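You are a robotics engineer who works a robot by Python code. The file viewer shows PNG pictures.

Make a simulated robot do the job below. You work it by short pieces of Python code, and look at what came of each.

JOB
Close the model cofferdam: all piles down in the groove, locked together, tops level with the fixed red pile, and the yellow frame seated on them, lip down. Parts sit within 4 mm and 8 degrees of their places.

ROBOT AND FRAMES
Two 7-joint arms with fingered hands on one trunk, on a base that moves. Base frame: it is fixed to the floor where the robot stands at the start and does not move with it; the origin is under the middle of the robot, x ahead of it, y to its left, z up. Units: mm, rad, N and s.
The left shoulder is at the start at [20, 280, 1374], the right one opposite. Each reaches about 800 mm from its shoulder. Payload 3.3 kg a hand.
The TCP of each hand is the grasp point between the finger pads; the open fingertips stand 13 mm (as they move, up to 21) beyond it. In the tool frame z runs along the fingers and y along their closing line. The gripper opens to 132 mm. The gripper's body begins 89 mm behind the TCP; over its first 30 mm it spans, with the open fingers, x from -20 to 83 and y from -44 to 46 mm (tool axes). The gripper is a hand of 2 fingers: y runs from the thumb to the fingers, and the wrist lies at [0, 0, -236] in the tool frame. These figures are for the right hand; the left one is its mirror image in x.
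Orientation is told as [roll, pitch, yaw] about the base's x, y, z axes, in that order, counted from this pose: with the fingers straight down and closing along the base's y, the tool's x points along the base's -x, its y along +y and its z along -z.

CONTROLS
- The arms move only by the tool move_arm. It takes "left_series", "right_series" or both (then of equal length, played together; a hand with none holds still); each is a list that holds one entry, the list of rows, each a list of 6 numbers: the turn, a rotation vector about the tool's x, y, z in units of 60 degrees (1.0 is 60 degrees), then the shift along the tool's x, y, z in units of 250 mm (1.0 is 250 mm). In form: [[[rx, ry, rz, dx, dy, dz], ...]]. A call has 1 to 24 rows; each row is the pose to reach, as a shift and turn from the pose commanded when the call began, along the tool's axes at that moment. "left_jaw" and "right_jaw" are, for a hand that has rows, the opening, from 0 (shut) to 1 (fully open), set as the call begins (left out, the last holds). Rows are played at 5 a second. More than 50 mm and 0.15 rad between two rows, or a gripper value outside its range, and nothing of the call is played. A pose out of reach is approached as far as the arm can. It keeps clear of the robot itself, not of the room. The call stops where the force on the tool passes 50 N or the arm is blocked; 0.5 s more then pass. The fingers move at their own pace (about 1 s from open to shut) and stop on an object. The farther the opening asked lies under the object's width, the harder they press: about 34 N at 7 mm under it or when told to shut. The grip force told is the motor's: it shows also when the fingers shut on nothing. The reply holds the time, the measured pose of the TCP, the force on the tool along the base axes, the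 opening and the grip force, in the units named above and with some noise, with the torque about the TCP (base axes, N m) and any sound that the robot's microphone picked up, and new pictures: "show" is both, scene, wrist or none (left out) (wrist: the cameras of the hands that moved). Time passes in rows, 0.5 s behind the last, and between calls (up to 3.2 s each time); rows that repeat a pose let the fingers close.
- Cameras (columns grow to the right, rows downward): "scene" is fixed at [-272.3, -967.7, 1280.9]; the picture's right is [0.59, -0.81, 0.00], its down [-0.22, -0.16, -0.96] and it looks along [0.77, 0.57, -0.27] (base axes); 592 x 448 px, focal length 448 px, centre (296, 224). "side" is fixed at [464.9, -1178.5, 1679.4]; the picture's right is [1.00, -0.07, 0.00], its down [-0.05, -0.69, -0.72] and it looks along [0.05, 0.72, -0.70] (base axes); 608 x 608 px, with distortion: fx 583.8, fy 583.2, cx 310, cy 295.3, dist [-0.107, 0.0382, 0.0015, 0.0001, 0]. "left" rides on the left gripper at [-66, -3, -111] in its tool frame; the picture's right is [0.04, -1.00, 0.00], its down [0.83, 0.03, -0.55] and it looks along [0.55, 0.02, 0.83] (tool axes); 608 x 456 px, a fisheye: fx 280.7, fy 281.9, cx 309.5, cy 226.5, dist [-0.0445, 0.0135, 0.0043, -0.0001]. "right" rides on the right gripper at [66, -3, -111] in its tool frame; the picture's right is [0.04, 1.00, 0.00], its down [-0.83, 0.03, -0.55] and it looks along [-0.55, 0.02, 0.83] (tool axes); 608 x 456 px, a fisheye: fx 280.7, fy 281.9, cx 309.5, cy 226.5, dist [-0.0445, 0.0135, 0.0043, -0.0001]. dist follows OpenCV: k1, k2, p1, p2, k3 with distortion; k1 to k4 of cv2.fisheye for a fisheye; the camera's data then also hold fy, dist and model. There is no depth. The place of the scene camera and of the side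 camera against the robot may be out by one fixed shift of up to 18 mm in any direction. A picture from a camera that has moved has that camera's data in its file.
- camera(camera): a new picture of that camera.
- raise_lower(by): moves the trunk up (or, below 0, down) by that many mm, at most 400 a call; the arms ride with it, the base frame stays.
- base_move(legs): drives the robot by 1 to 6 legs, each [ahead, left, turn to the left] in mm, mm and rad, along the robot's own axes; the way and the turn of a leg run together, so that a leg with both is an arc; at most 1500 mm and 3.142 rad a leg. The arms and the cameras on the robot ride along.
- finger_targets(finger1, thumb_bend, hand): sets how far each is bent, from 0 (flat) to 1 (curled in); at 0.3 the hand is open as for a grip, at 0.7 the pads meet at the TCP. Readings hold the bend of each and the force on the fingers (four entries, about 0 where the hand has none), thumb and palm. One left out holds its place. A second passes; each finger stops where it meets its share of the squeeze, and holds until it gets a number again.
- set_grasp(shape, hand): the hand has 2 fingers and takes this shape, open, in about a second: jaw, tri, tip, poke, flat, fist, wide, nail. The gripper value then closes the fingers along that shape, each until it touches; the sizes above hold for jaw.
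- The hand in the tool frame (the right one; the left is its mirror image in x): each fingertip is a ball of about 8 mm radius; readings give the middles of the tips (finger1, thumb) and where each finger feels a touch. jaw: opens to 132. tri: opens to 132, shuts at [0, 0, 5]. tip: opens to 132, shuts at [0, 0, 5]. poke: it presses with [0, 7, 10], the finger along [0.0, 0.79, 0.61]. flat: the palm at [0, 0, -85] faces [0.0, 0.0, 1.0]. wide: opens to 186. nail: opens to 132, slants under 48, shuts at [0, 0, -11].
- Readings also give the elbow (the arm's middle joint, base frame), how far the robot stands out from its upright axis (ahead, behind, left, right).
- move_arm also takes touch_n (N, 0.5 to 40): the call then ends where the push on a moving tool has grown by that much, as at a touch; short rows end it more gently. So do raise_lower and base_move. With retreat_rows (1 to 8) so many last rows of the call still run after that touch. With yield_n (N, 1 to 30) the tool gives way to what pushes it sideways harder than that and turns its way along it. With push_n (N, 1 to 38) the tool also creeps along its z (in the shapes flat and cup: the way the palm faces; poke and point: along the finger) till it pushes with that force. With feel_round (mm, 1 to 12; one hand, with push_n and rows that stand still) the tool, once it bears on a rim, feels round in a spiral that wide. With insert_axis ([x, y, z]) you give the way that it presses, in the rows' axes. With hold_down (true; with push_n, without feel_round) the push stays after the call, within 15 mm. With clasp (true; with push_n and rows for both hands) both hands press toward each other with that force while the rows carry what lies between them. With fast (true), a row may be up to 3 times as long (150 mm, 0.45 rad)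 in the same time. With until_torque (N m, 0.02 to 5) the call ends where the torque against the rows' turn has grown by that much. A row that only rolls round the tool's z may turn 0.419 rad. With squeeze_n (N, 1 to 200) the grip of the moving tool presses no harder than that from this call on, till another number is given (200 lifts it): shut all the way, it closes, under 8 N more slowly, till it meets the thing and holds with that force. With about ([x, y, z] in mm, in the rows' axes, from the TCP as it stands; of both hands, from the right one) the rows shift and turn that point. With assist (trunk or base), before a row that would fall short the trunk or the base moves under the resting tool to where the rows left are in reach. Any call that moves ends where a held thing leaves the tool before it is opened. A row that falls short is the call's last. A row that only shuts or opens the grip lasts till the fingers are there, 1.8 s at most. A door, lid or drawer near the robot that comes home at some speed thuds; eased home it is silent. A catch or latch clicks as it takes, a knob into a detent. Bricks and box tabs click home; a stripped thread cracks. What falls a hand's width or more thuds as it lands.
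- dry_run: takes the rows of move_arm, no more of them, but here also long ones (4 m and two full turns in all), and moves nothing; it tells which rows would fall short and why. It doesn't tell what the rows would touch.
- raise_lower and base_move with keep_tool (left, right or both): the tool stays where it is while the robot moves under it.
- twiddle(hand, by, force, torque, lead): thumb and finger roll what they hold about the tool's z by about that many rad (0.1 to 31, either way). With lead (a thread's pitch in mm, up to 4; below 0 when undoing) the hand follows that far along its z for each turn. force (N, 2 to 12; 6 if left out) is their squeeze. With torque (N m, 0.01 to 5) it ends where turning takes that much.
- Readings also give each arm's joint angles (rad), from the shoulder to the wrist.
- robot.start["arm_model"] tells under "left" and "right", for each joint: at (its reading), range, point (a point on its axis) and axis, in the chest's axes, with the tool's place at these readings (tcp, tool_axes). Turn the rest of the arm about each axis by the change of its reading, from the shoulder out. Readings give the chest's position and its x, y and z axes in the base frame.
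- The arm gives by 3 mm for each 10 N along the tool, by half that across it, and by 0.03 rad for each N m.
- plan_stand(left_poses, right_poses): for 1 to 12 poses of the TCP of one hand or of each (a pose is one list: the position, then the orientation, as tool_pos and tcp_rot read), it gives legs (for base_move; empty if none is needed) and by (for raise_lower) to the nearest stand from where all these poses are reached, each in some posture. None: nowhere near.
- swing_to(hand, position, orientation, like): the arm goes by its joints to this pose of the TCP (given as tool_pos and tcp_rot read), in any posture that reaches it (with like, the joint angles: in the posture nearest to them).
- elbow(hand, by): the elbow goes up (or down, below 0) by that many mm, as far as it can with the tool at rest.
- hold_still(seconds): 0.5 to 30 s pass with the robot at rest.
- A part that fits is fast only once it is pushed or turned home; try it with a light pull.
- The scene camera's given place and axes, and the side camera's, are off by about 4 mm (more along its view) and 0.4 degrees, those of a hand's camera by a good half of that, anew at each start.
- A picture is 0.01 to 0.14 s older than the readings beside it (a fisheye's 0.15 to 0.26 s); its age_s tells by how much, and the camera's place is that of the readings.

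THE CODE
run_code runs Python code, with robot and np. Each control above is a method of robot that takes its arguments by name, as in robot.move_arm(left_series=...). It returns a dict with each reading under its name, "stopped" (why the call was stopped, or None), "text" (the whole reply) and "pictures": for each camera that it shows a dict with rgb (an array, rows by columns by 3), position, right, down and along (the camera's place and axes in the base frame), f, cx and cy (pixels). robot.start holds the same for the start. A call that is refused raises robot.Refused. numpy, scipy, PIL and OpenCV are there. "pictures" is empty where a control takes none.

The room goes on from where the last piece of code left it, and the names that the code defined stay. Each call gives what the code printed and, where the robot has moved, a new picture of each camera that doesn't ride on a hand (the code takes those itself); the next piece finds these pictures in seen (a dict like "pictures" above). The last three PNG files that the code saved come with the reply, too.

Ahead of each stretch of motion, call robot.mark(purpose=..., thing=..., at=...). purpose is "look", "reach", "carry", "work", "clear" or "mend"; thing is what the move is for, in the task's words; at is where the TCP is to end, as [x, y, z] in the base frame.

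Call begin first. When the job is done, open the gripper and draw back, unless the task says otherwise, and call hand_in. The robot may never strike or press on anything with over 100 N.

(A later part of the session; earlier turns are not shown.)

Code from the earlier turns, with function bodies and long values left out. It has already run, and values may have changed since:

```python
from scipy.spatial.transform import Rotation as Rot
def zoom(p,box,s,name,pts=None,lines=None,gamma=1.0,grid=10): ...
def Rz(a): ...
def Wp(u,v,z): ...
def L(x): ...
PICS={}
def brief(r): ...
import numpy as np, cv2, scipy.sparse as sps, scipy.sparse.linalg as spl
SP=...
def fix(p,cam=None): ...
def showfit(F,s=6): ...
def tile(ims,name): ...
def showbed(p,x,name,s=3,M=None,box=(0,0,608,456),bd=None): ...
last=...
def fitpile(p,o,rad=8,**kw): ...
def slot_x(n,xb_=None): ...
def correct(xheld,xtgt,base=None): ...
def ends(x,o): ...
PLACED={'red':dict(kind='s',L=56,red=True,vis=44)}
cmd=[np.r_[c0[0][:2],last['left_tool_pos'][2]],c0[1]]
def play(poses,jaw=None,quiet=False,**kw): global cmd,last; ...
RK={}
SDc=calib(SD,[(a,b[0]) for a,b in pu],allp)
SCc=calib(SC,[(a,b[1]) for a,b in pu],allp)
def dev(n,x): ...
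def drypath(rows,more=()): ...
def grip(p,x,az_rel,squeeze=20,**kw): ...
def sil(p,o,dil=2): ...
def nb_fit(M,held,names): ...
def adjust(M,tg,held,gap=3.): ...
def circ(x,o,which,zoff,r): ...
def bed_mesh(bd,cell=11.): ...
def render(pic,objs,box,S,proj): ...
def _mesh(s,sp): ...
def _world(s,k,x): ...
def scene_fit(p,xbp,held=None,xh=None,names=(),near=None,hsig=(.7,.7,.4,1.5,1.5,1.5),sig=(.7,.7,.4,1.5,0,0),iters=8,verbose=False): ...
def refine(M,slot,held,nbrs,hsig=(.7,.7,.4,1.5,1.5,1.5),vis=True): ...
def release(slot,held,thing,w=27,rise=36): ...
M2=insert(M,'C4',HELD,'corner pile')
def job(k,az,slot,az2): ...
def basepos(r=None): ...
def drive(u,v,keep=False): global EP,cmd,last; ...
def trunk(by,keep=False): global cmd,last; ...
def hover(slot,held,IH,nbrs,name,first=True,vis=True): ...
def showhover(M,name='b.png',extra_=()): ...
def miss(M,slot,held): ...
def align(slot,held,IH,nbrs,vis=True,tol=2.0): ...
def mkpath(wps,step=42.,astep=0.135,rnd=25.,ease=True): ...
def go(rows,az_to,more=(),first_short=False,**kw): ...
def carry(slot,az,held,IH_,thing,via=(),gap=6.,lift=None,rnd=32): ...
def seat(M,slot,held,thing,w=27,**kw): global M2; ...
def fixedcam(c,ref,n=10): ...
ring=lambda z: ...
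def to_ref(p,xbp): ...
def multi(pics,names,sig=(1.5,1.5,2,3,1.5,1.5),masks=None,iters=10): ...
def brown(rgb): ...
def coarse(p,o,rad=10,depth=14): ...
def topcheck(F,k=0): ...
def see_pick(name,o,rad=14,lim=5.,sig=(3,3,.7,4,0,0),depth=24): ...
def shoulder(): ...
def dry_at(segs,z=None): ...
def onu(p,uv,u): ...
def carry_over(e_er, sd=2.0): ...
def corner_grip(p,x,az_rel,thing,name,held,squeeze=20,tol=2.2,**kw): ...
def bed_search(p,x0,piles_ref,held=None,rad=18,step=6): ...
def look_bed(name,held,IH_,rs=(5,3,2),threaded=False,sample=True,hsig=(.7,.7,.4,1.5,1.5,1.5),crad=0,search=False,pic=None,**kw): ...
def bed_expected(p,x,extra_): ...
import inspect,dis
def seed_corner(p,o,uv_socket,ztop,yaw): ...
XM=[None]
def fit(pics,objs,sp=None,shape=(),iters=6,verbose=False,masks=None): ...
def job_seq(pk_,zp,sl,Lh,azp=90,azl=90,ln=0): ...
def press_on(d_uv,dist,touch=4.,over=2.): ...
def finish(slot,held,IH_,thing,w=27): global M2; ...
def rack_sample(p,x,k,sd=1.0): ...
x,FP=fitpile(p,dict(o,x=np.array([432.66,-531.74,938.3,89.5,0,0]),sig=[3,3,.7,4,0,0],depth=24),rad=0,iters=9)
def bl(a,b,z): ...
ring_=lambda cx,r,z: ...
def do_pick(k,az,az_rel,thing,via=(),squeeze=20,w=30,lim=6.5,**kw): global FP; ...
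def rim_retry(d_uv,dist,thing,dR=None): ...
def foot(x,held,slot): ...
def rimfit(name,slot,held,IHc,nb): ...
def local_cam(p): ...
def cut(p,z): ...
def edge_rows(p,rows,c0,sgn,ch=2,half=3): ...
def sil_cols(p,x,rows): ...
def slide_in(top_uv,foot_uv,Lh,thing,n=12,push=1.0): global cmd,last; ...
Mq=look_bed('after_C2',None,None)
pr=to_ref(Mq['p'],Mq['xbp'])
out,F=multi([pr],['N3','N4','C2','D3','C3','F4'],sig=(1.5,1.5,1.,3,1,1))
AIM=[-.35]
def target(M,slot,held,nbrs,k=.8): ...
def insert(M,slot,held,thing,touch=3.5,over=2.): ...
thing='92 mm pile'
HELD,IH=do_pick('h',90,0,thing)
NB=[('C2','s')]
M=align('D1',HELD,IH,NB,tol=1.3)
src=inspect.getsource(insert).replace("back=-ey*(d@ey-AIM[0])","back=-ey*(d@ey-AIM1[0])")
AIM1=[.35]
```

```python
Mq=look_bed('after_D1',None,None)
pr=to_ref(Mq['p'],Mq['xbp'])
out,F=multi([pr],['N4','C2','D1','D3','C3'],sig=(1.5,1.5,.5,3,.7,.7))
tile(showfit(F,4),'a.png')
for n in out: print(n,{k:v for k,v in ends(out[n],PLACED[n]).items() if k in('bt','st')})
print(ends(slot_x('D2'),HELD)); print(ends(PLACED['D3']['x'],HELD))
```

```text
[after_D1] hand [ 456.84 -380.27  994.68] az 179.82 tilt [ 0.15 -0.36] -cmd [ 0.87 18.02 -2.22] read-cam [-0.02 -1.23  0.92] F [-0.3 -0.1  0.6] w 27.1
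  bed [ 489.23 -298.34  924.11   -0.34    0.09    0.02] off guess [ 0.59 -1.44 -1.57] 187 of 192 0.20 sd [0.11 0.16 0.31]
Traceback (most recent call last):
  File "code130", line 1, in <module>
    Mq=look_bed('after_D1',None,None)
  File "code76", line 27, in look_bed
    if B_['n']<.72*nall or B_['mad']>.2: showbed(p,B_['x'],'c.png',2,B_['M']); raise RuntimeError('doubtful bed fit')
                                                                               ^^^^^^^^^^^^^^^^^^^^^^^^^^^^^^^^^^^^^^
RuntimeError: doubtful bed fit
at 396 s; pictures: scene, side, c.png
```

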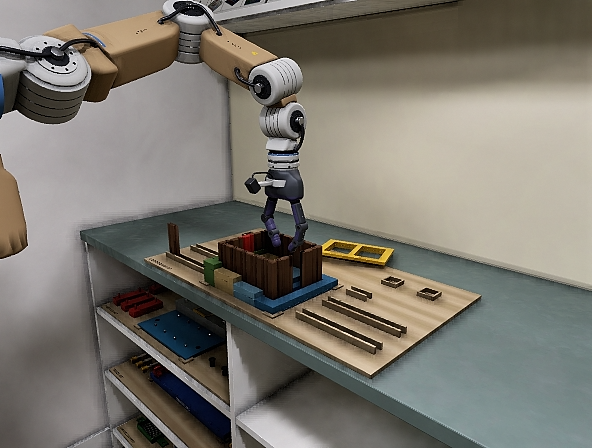

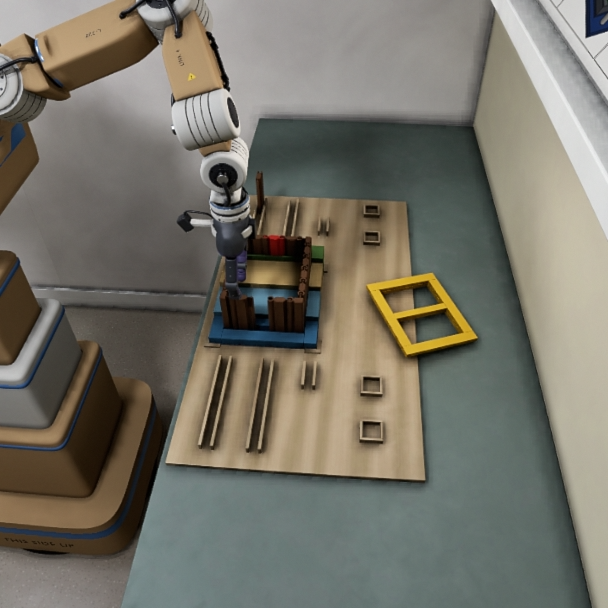

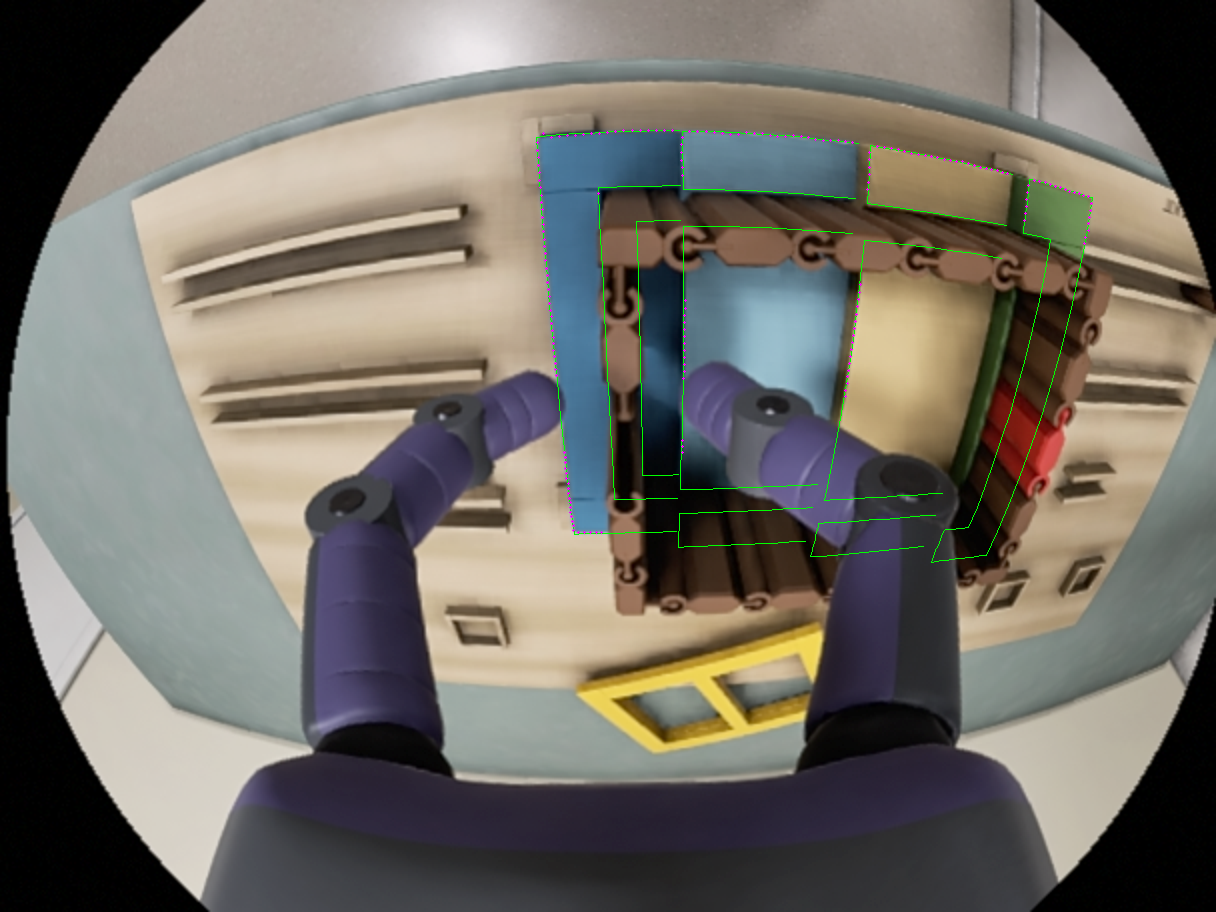

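```python
LB_SRC=inspect.getsource(look_bed).replace("B_['mad']>.2:","B_['mad']>.27:"); exec(LB_SRC); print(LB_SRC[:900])
Mq=look_bed('after_D1',None,None,pic=PICS['after_D1'])
pr=to_ref(Mq['p'],Mq['xbp'])
out,F=multi([pr],['N4','C2','D1','D3','C3'],sig=(1.5,1.5,.5,3,.7,.7))
tile(showfit(F,4),'a.png')
for n in out: print(n,{k:v for k,v in ends(out[n],PLACED[n]).items() if k in('bt','st')})
print(ends(slot_x('D2'),HELD)); print(ends(PLACED['D3']['x'],HELD))
```

```text
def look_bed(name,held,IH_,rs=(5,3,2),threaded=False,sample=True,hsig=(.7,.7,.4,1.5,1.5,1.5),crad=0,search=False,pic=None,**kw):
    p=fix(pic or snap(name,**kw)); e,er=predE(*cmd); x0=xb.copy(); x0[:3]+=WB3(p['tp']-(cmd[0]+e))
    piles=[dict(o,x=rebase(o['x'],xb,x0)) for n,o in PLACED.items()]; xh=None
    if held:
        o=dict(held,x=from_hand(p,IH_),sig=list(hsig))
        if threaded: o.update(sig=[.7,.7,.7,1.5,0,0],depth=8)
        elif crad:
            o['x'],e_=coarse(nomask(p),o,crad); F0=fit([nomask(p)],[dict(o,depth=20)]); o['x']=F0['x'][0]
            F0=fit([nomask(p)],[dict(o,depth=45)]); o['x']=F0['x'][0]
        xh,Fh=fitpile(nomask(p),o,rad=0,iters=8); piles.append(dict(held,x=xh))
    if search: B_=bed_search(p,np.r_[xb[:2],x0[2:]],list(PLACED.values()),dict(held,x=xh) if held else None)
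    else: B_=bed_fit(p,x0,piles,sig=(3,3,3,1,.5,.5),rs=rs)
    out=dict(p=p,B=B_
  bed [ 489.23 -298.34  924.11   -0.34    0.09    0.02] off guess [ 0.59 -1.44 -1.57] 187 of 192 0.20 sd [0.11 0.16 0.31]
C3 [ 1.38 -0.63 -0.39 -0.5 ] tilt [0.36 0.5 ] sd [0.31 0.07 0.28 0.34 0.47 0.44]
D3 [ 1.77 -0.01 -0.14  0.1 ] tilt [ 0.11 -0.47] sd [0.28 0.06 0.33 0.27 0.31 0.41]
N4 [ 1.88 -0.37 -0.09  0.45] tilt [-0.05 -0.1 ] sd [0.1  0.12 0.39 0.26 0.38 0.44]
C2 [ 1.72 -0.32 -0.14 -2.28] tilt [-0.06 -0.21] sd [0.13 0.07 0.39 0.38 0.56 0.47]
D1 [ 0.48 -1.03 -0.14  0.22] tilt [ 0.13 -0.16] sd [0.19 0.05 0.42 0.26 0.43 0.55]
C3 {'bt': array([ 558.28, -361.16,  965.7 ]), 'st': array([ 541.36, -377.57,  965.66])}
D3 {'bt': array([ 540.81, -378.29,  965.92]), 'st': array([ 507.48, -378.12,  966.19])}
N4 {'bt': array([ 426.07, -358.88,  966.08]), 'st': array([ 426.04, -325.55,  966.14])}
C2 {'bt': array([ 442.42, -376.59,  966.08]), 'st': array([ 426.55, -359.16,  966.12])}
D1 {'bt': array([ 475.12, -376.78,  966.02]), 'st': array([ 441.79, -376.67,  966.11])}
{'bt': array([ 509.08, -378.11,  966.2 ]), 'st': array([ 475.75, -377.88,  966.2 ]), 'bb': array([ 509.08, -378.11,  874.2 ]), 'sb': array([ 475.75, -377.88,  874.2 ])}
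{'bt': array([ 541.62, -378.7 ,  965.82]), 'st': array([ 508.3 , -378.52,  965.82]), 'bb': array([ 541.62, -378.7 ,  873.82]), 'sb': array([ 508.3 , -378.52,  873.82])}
at 396 s; pictures: a.png
```

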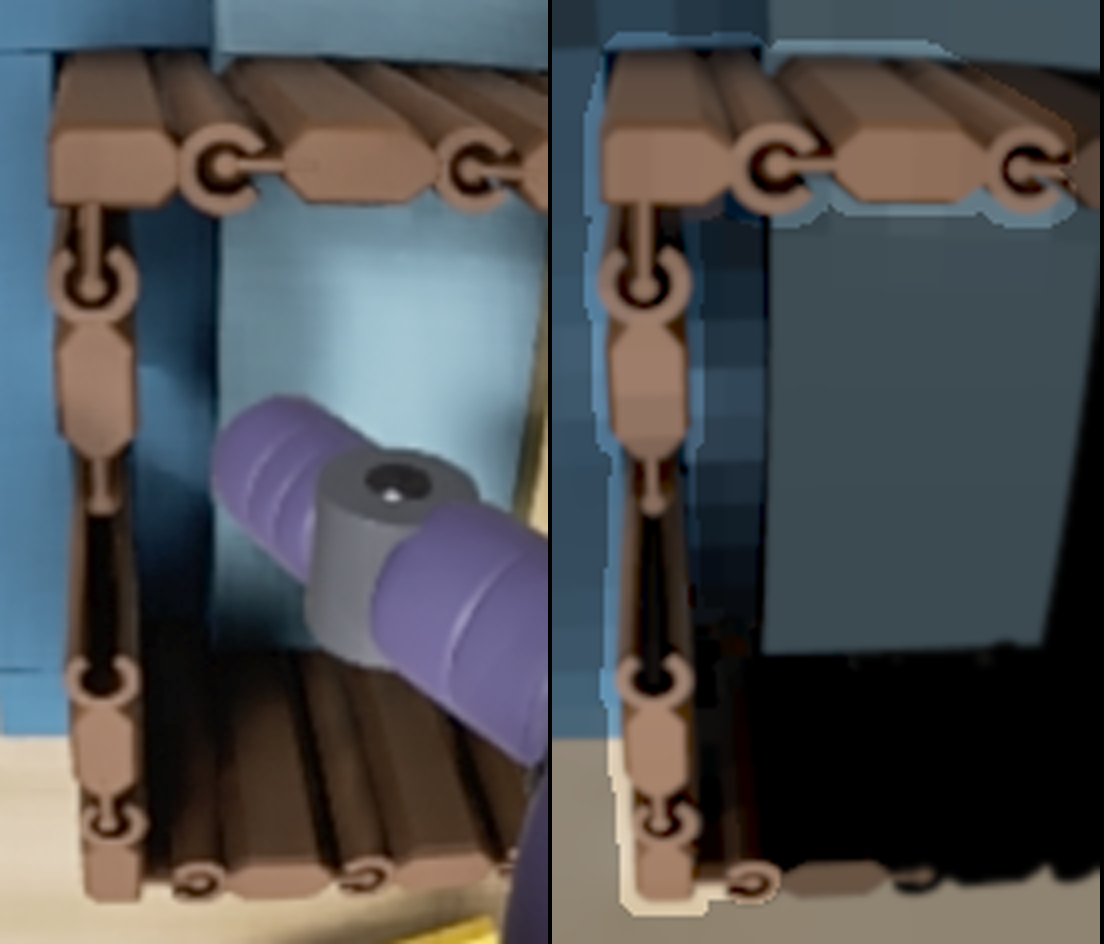

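```python
for n in ('C2','D1','D3','C3','N4'): PLACED[n]['x']=out[n]*[1,1,1,1,0,0]
RK['a']['x'][:2]+=[0,0]
HELD,IH=do_pick('a',90,0,thing)
carry('D2',180,HELD,IH,thing,rnd=32)
NB=[('D1','s'),('D3','b')]
M=align('D2',HELD,IH,NB,vis=['D1'],tol=1.2); showhover(M,extra_=showfit(FP,4)); print(brief(last),M['tg'],slot_x('D2')); showbed(M['p'],M['xbp'],'a.png',2,M['B']['M'],box=(150,0,608,260))
```

```text
t=399.5 uvz=[431.05   1.2  985.4 ] az=90.01 tilt=[0.29 0.17] F=[1.2 0.6 0.5] w=29.7 g=0.1 q=[ 0.83  2.49 -2.48  1.56 -0.14  0.57 -0.77] stop=None 
[a_hover] hand [431.32   0.39 985.58] az 90.16 tilt [ 0.13 -0.16] -cmd [-4.65 15.87  0.69] read-cam [-0.27  0.8  -0.08] F [ 0.5 -0.2  0.5] w 29.7
  pile [437.08   9.76 967.11  89.5   -0.    -0.  ] vs expected [ 6.99  6.55  0.55 -0.26] [15.26] [0.04 0.22 0.5  0.27] hue 1.37
Traceback (most recent call last):
  File "code132", line 3, in <module>
    HELD,IH=do_pick('a',90,0,thing)
            ~~~~~~~^^^^^^^^^^^^^^^^
  File "code104", line 16, in do_pick
    o=RK[k]; to_pick(o,az,thing,az_rel,via=via,w=w,**kw); p,x,F=see_pick(k+'_hover',o,lim=lim); FP=F
                                                                ~~~~~~~~^^^^^^^^^^^^^^^^^^^^^^
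  File "code70", line 28, in see_pick
    if np.linalg.norm((x-x0)[:2])>lim or topcheck(F)<1.2: tile([zoom(p,(220,100,400,280),4,'c.png',gamma=.7,grid=20)]+showfit(F),'c.png'); raise RuntimeError('doubtful pile fit')
                                                                                                                                           ^^^^^^^^^^^^^^^^^^^^^^^^^^^^^^^^^^^^^^^
RuntimeError: doubtful pile fit
at 400 s; pictures: scene, side, c.png
```

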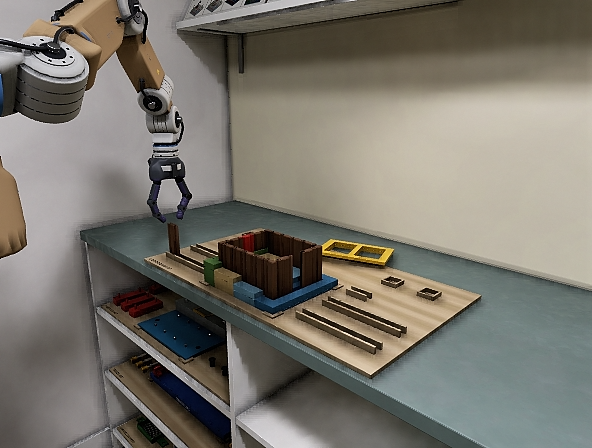

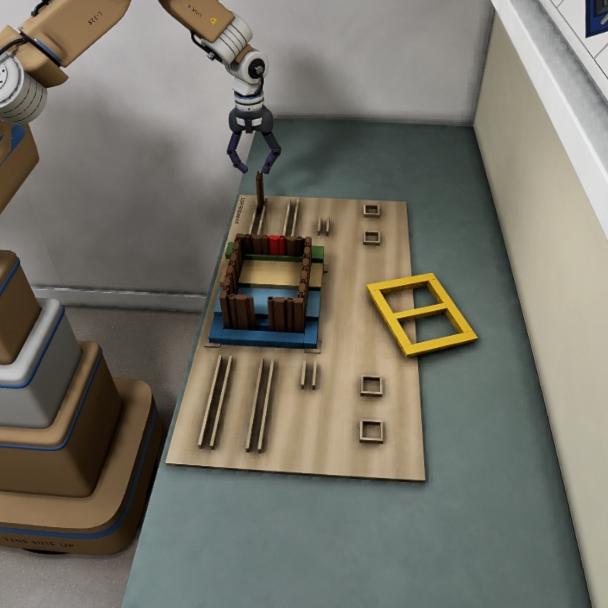

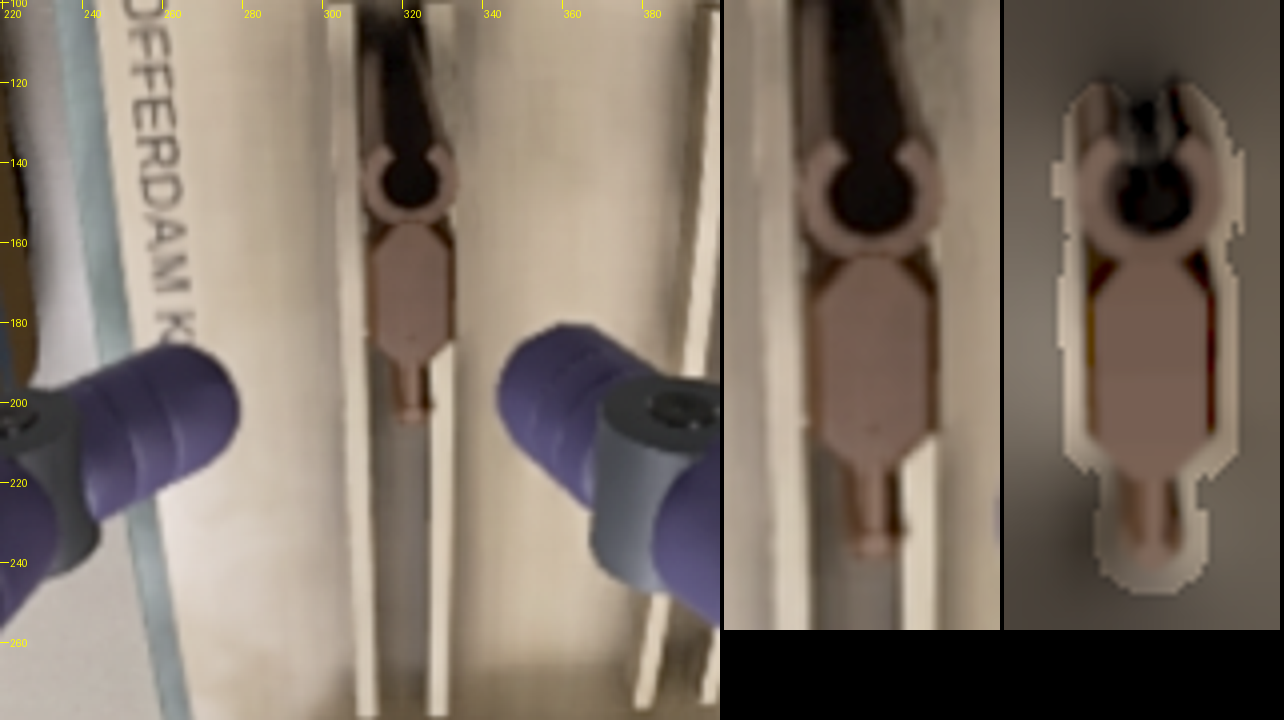

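```python
p=fix(PICS['a_hover']); o=RK['a']
x,FP=fitpile(p,dict(o,x=np.array([437.08,9.76,966.8,89.5,0,0]),sig=[3,3,.7,4,0,0],depth=24),rad=0,iters=9); print(x,FP['rms'])
rack_sample(p,x,'a',3.)
IH=grip(p,x,0); HELD=dict(kind='s',L=92); print(brief(last))
assert last['left_gripper_force']>5 and last['left_width']>4
carry('D2',180,HELD,IH,thing,rnd=32,gap=7.)
NB=[('D1','s'),('D3','b')]
M=align('D2',HELD,IH,NB,vis=['D1'],tol=1.2); showhover(M); print(brief(last),M['tg'],slot_x('D2')); showbed(M['p'],M['xbp'],'a.png',2,M['B']['M'],box=(150,0,608,260))
```

```text
[437.08   9.86 967.34  89.49   0.     0.  ] [14.92]
t=402.9 uvz=[437.55   7.2  959.5 ] az=89.32 tilt=[-0.11  0.52] F=[ 0.5  0.  -0.8] w=8.7 g=19.9 q=[ 0.93  2.44 -2.55  1.48 -0.15  0.56 -0.79] stop=None 
  tips [[0.3, 12.4, 5.1], [-0.1, -9.0, 3.9]]
t=402.9 uvz=[437.55   7.2  959.5 ] az=89.32 tilt=[-0.11  0.52] F=[ 0.5  0.  -0.8] w=8.7 g=19.9 q=[ 0.93  2.44 -2.55  1.48 -0.15  0.56 -0.79] stop=None
t=407.0 uvz=[ 492.41 -380.24 1058.7 ] az=179.39 tilt=[ 0.06 -0.12] F=[-0.6  0.1 -0.2] w=8.8 g=20.3 q=[ 0.15  2.29 -1.06  1.7  -0.63  0.61  1.54] stop=None 
[D2_h0] hand [ 492.51 -379.96 1060.4 ] az 179.62 tilt [ 0.17 -0.22] -cmd [ 2.43 17.44 -1.19] read-cam [ 0.02 -0.36 -1.8 ] F [-0.4 -0.6  0.1] w 8.8
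  bed [ 489.93 -298.02  927.44   -0.3    -0.11   -0.01] off guess [-0.28 -0.46  0.66] 214 of 218 0.13 sd [0.16 0.15 0.36]
  held [ 493.95 -378.72 1061.12  179.57   -1.82    0.4 ] [6.2] inhand [-1.47  2.14 -3.82]
  refined: held-target [ 2.7  -1.11  2.9   0.99 -1.79  0.31] joints [array([2.78, 1.41, 3.02]), array([3.66, 2.12, 3.18])] nb {'D1': array([ 0.57, -0.65, -0.16,  0.29])} [7.69]
[D2_h1] hand [ 489.36 -377.53 1060.9 ] az 179.04 tilt [-0.32 -1.99] -cmd [ 2.31 18.68 -2.4 ] read-cam [-1.09 -2.01  0.7 ] F [ 0.1 -0.1 -0.8] w 8.8
  bed [ 490.09 -296.67  926.76   -0.37   -0.15   -0.01] off guess [ 0.08 -0.41  0.79] 208 of 211 0.13 sd [0.17 0.17 0.42]
  held [ 490.77 -377.62 1062.3   179.04   -0.25   -0.28] [8.79] inhand [-1.48  2.16 -3.8 ]
  refined: held-target [-0.45  0.11  4.03  0.22 -0.01 -0.24] joints [array([-1.29,  0.03,  4.31]), array([-0.38,  0.25,  4.11])] nb {'D1': array([ 0.53, -0.58, -0.21, -0.2 ])} [9.06]
  miss 0.86
t=408.6 uvz=[ 488.26 -379.53 1061.6 ] az=178.88 tilt=[-0.44 -2.  ] F=[ 0.1 -0.1 -0.8] w=8.8 g=20.5 q=[ 0.19  2.3  -1.09  1.72 -0.61  0.61  1.52] stop=None [ 491.27 -377.74  966.2   178.85    0.      0.  ] [ 492.42 -378.    966.2   179.6     0.      0.  ]
at 409 s; pictures: scene, side, b.png, a.png
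```

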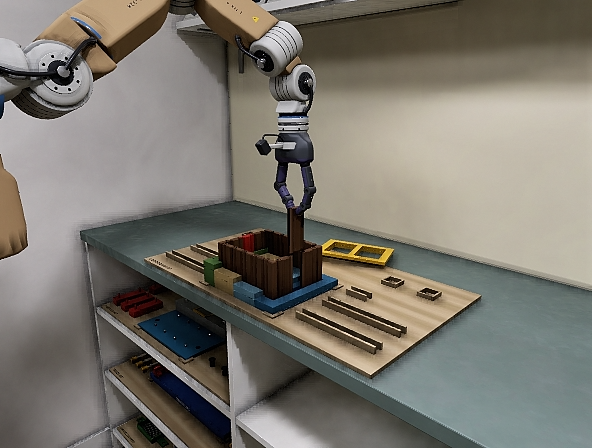

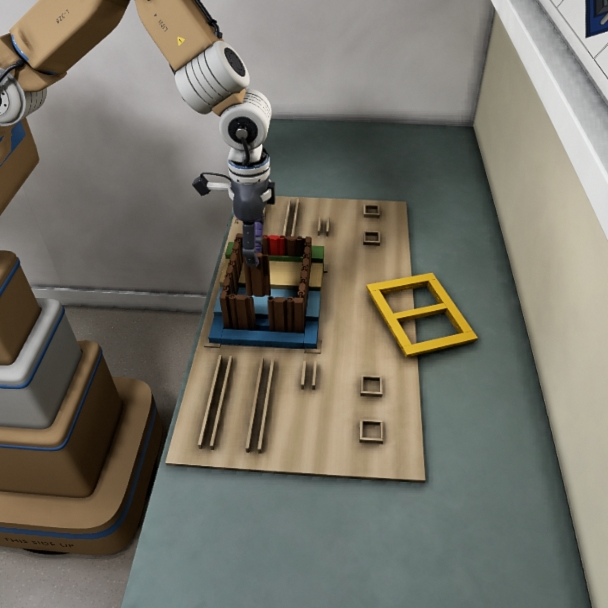

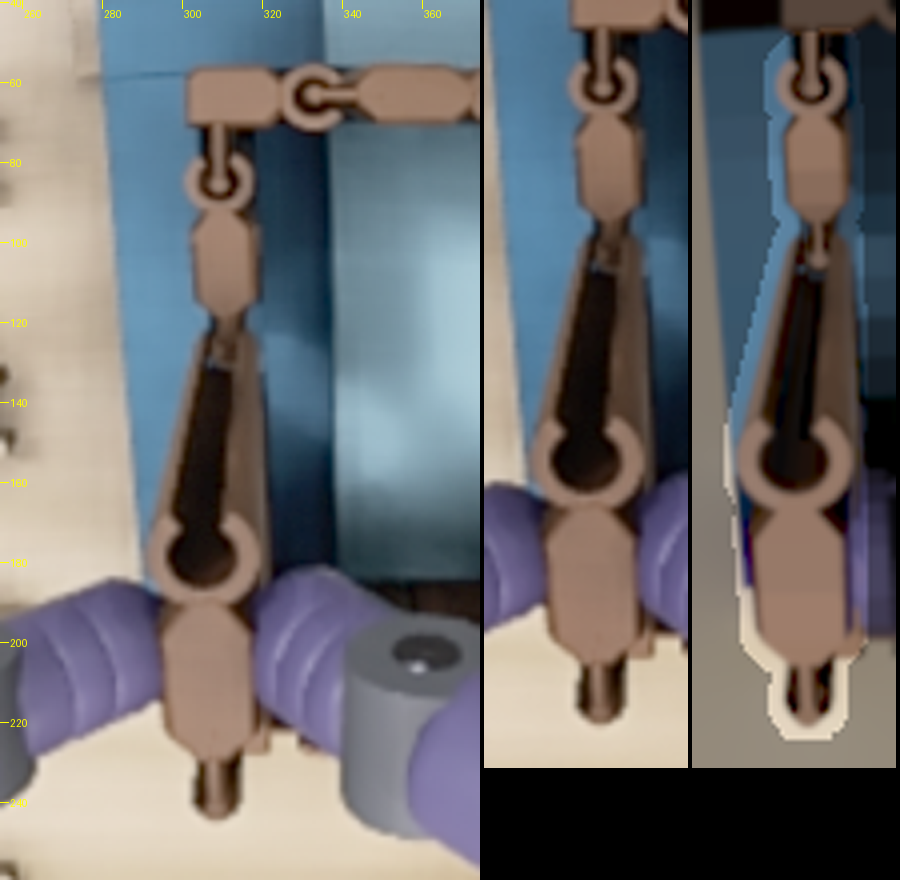

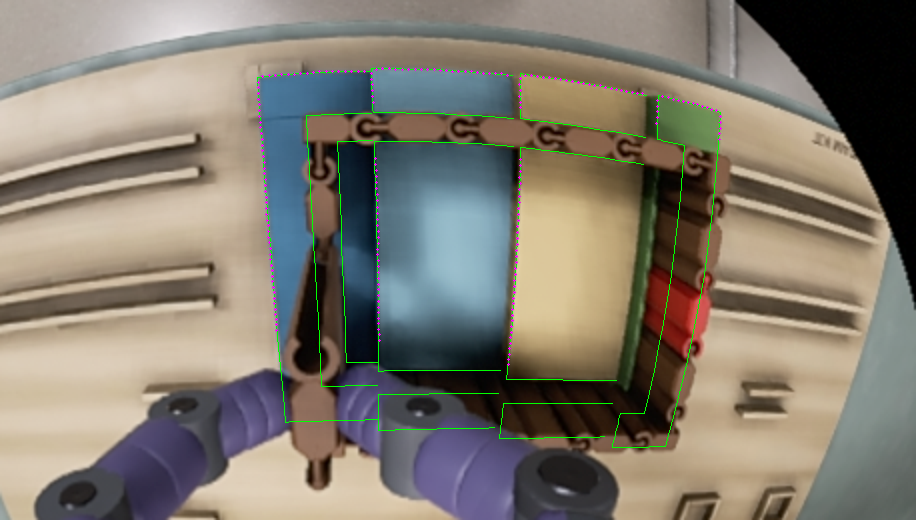

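```python
AIM1[0]=-.2; M['tg'][0]+=.2
MR=seat(M,'D2',HELD,thing)
```

```text
[mouth_D2] hand [ 488.79 -377.62  984.16] az 179.04 tilt [-0.12 -2.22] -cmd [ 1.17 18.73 -1.59] read-cam [-0.67 -1.63  0.54] F [-0.4  0.3  0. ] w 8.8
  bed [ 490.2  -297.01  925.26   -0.36   -0.4     0.03] off guess [ 0.71  0.22 -0.16] 185 of 187 0.12 sd [0.13 0.16 0.29]
  held [ 490.1  -377.54  986.11  178.7    -0.03   -0.  ] [4.49] inhand [-1.36  2.25 -3.21]
  foot along 2.32 across -0.59, 19.9 to go, shift [-0.   -0.24] [-0.16, 0.07, -0.42]
t=415.4 uvz=[ 490.14 -378.55  976.6 ] az=178.93 tilt=[-0.38 -2.11] F=[ 0.1 -0.2  0. ] w=9.1 g=20.2 q=[ 0.2   2.09 -1.18  1.68 -0.55  0.42  1.52] stop=stopped in row 7 (left hand): the force on the tool changed by as much as was as 
  went 9.2 of 19.9 [0.1, -0.2, 0.0] stopped in row 7 (le
[in_D2] hand [ 489.88 -378.79  975.65] az 178.89 tilt [-0.14 -2.3 ] -cmd [ 2.25 17.8  -0.95] read-cam [0.27 0.24 0.95] F [ 0.1 -0.2  0. ] w 9.1
  bed [ 490.47 -298.34  923.77   -0.53   -0.4     0.04] off guess [-0.17 -0.12 -2.12] 181 of 185 0.14 sd [0.14 0.15 0.28]
  held [ 491.46 -377.34  978.83  178.75    0.05    0.  ] [3.78] inhand [-1.04  2.25 -2.93]
  seated dev [ 0.96 -0.65 12.63 -0.85]
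Traceback (most recent call last):
  File "code134", line 2, in <module>
    MR=seat(M,'D2',HELD,thing)
  File "code64", line 5, in seat
    if abs(d[2])>2.5 or np.abs(d[:2]).max()>2: zoom(M2['p'],(250,70,380,260),5,'c.png',gamma=.6,grid=20); raise RuntimeError('not seated %s'%d)
                                                                                                          ^^^^^^^^^^^^^^^^^^^^^^^^^^^^^^^^^^^^^
RuntimeError: not seated [ 0.96 -0.65 12.63 -0.85]
at 415 s; pictures: scene, side, c.png
```

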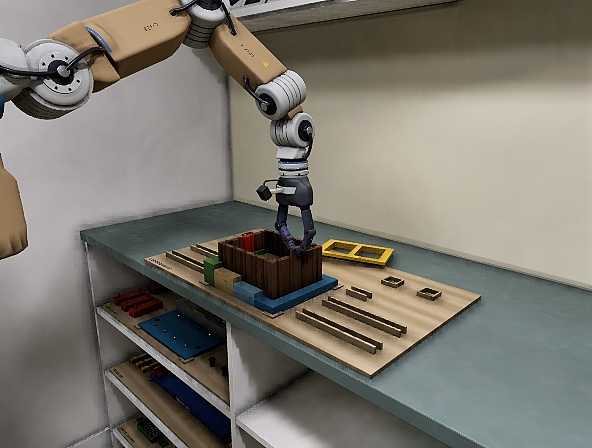

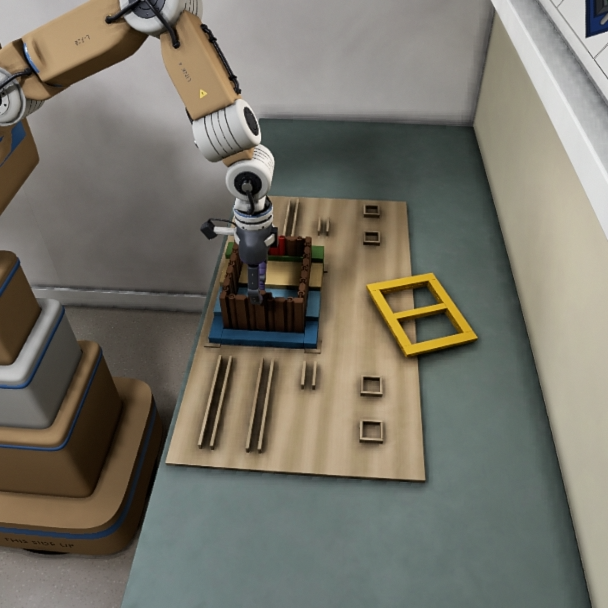

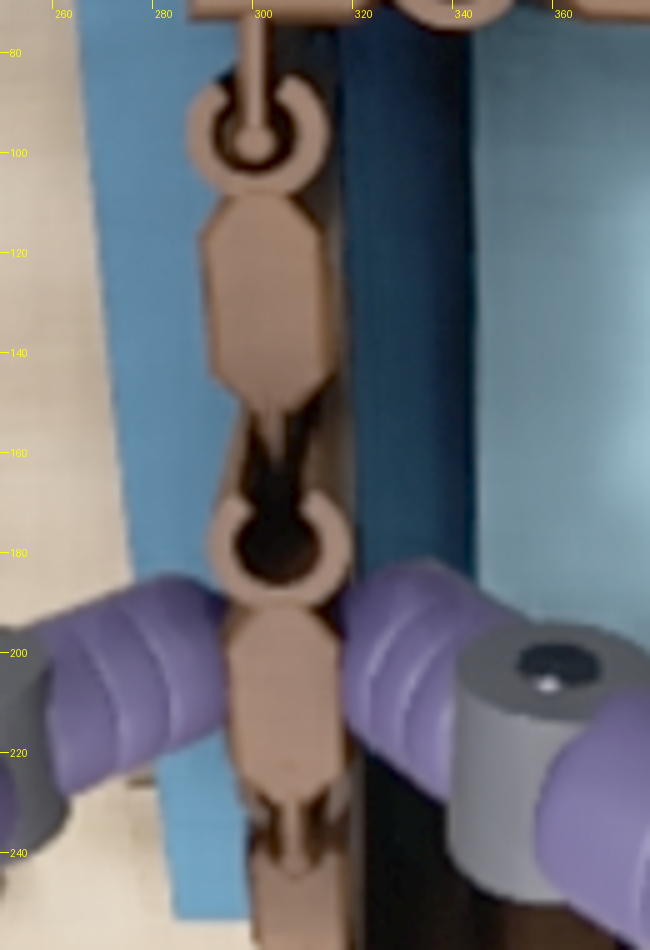

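```python
IHc=M2['IH']
M3,xh=rimfit('D2_rim','D2',HELD,IHc,['D1','C2','D3','C3']); print(last['left_mean force'],ends(xh,HELD),ends(slot_x('D2'),HELD))
S=fixedcam('side',SDc,n=16); C=fixedcam('scene',SCc,n=16)
tile([zoom(S,(235,285,285,345),12,'a.png',gamma=.6),zoom(C,(270,240,320,300),12,'a.png',gamma=.6)],'a.png')
```

```text
[D2_rim] hand [ 489.67 -378.71  975.76] az 178.88 tilt [-0.14 -2.29] -cmd [ 2.05 17.88 -0.84] read-cam [0.26 0.23 0.94] F [0.7 1.4 0.8] w 9.1
  bed [ 490.12 -298.22  924.19   -0.52   -0.39    0.04] off guess [-0.32 -0.08 -1.81] 182 of 184 0.13 sd [0.14 0.15 0.28]
  held [ 491.93 -377.44  978.04  178.76    0.05    0.  ] [3.7] inhand [-0.72  2.28 -2.45]
[0.7, 1.4, 0.8] [0.0, 0.0, 0.01]
nb [ 1.19 -0.22 -0.29  0.06] held [ 0.32 -0.56 11.52 -0.72] [ 0.25 -0.02] [0.22 0.05 0.43 0.19 0.41 0.5 ] [3.52]
foot (np.float64(0.36408707708564286), np.float64(-0.24469382045930377)) by IH (np.float64(0.4901401132822338), np.float64(-0.5769775660166009))
[0.1, -0.29, 0.57] {'bt': array([ 508.76, -377.76,  977.71]), 'st': array([ 475.43, -377.11,  977.72]), 'bb': array([ 508.71, -378.16,  885.71]), 'sb': array([ 475.39, -377.51,  885.73])} {'bt': array([ 509.08, -378.11,  966.2 ]), 'st': array([ 475.75, -377.88,  966.2 ]), 'bb': array([ 509.08, -378.11,  874.2 ]), 'sb': array([ 475.75, -377.88,  874.2 ])}
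at 416 s; pictures: scene, side, b.png, a.png
```

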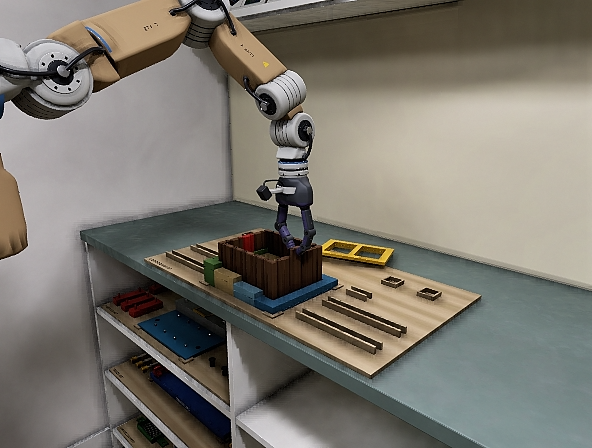

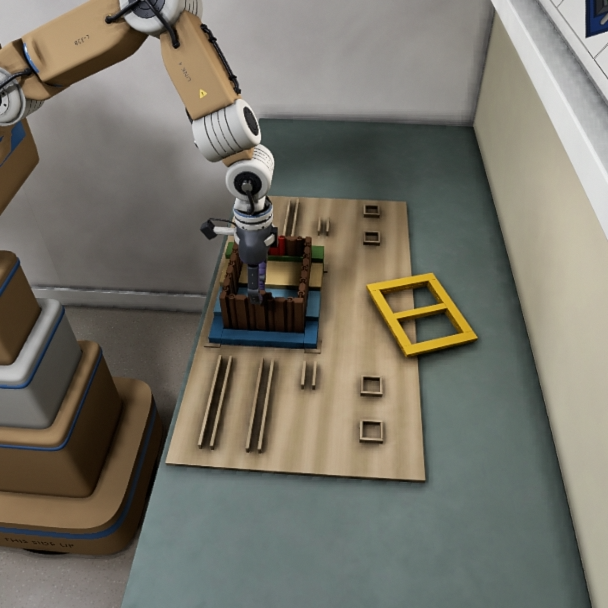

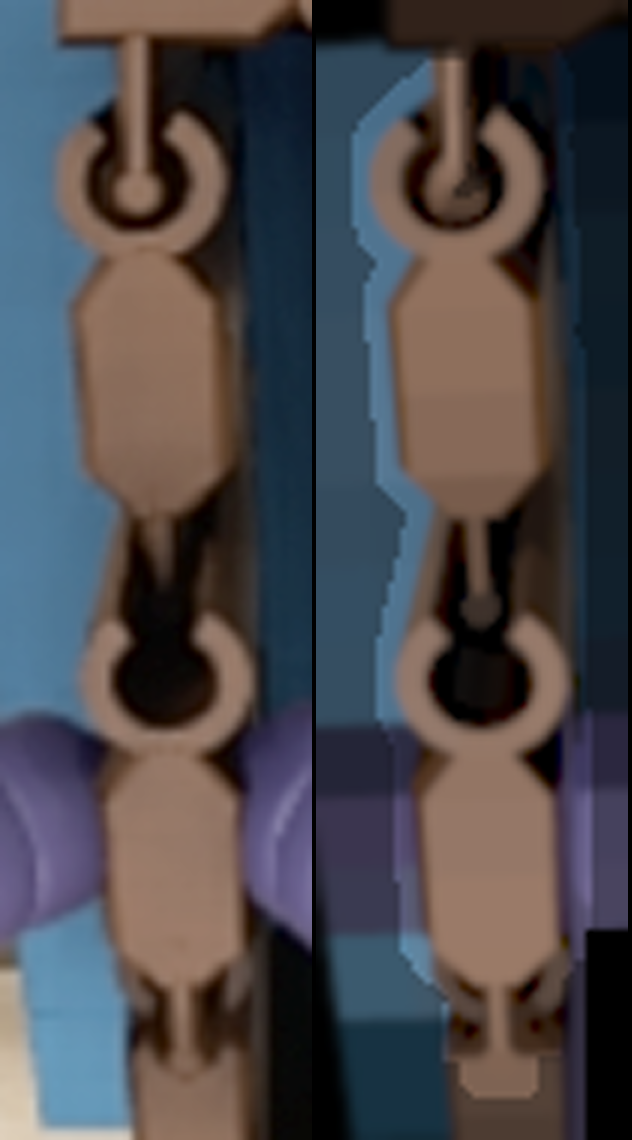

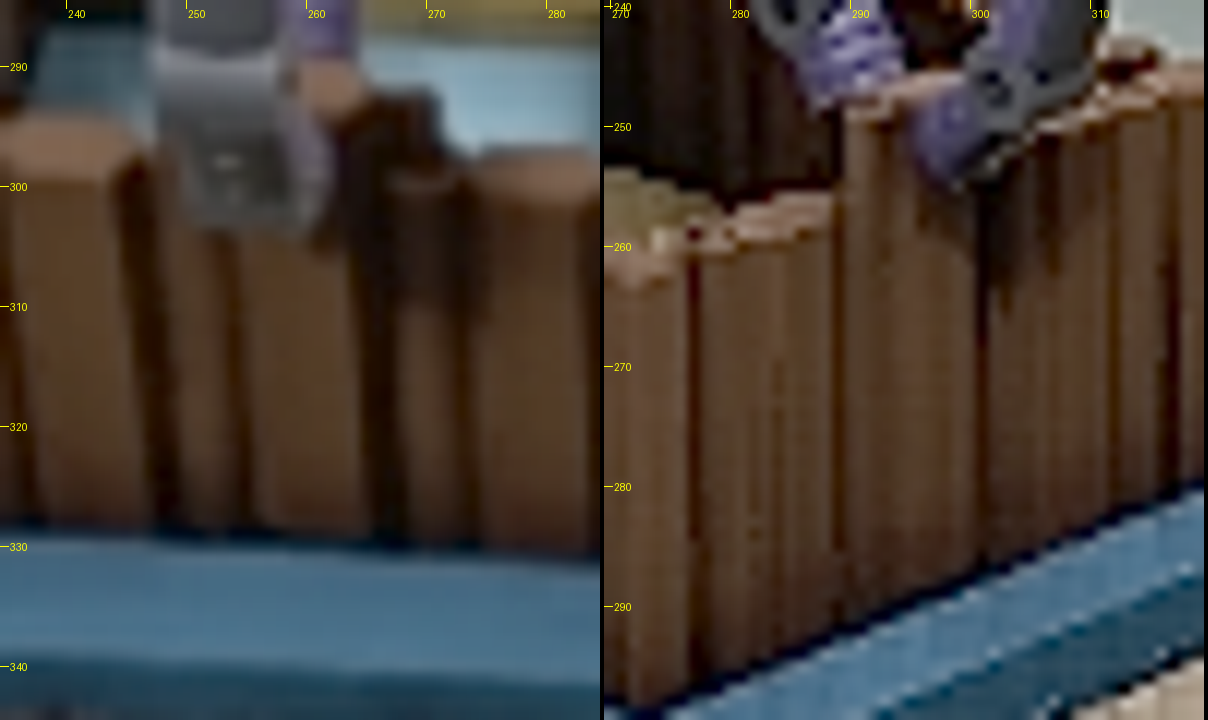

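```python
robot.mark(purpose='mend',thing=thing,at=L(cmd[0]-[0,0,13]))
R1=Rz(np.radians(.5))@Rot.from_rotvec(np.cross([0,0,-1.],Wp(0,.5,0))/88).as_matrix()@cmd[1]; c=cmd[0]+Wp(.2,.25,0)
r=play([(c-[0,0,d],R1) for d in (-2.8,-2.8,-1.8,-.6,.6,2,4,7,10.5,12.4,13.6,14.6,15.4)],touch_n=4.,quiet=True); print('went',c[2]-cmd[0][2],r['left_contact_force'],(r['stopped'] or 'no touch')[:20])
MR=finish('D2',HELD,IHc,thing)
```

```text
t=419.3 uvz=[ 489.67 -378.11  963.4 ] az=179.45 tilt=[ 0.1  -1.61] F=[0.1 0.6 1.9] w=8.2 g=20.2 q=[ 0.2   2.05 -1.18  1.67 -0.55  0.39  1.53] stop=stopped in row 13 (left hand): the force on the tool changed by as much as was aske 
went 13.200000000000045 [0.1, 0.6, 1.9] stopped in row 13 (l
[in_D2] hand [ 488.71 -378.31  963.21] az 179.57 tilt [ 0.24 -1.84] -cmd [ 0.89 18.04 -0.19] read-cam [0.96 0.19 0.19] F [0.1 0.6 1.9] w 8.2
  bed [ 489.29 -297.68  924.84   -0.34   -0.43    0.04] off guess [-0.09  0.4  -1.58] 175 of 178 0.12 sd [0.14 0.18 0.29]
  held [ 491.5  -377.15  964.55  179.36   -0.44    0.35] [4.7] inhand [-0.78  1.9  -2.24]
  seated dev [ 0.93 -0.84 -1.65 -0.24]
[rel_D2] hand [ 488.6  -379.78  998.26] az 179.52 tilt [ 0.29 -1.83] -cmd [ 0.78 16.57 -1.14] read-cam [-0.08 -0.83  1.64] F [-0.3  0.2 -0.8] w 29.0
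  bed [ 489.5  -298.8   928.17   -0.42   -0.43    0.22] off guess [0.51 0.52 2.01] 200 of 200 0.15 sd [0.14 0.16 0.3 ]
  placed D2 along,across,up,yaw [ 1.33  0.67 -1.5  -0.19] [4.46]
at 421 s; pictures: scene, side, a.png
```

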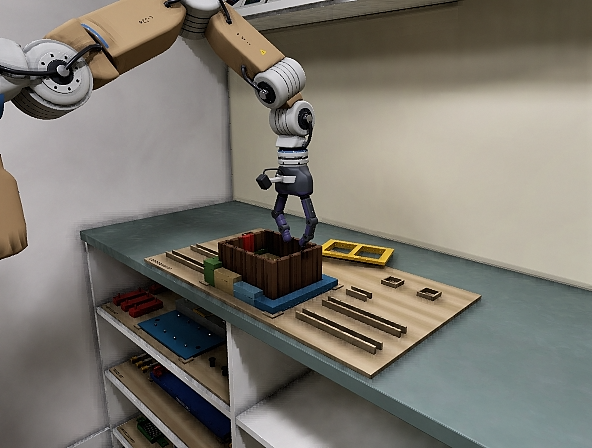

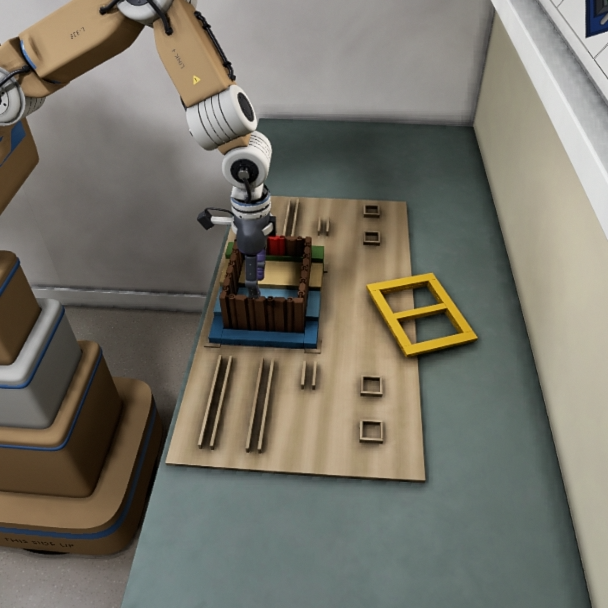

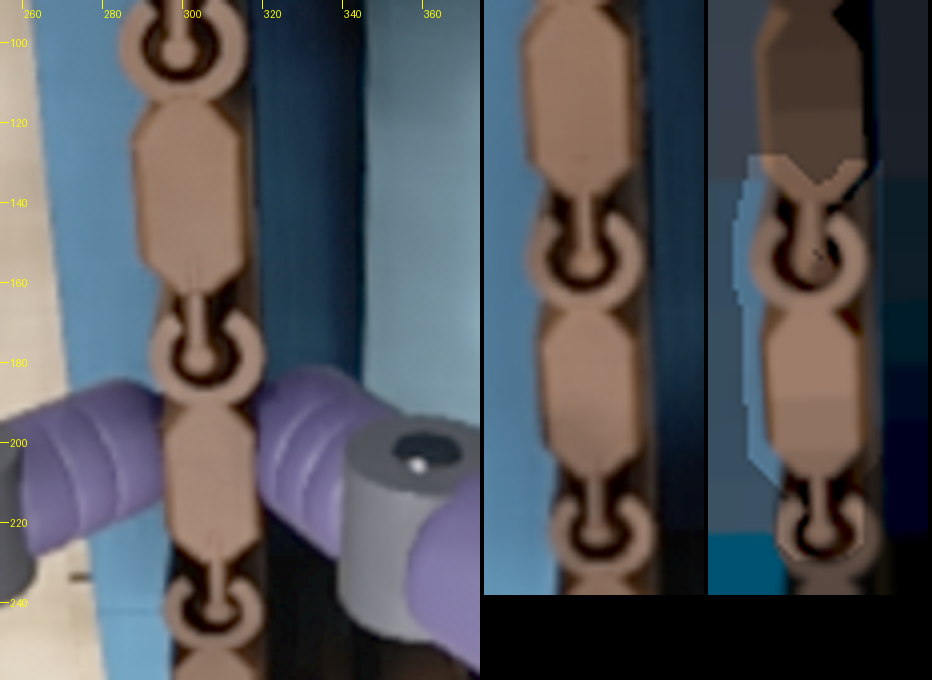

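```python
Mq=look_bed('after_D2',None,None); pD2=to_ref(Mq['p'],Mq['xbp'])
S=fixedcam('side',SDc,n=24); C=fixedcam('scene',SCc,n=24)
zoom(S,(355,262,490,368),9,'a.png',gamma=.8)
zoom(C,(312,230,404,276),14,'b.png',gamma=.8)
zoom(Mq['p'],(270,270,440,380),7,'c.png',gamma=.8)
```

```text
[after_D2] hand [ 488.73 -379.83  998.21] az 179.51 tilt [ 0.25 -1.81] -cmd [ 0.91 16.51 -1.19] read-cam [ 0.   -0.84  1.69] F [-0.2  0.2 -0.2] w 29.0
  bed [ 489.41 -298.7   925.03   -0.4    -0.41    0.02] off guess [ 0.29  0.68 -1.08] 204 of 204 0.14 sd [0.14 0.16 0.3 ]
at 422 s; pictures: scene, side, a.png, b.png, c.png
```

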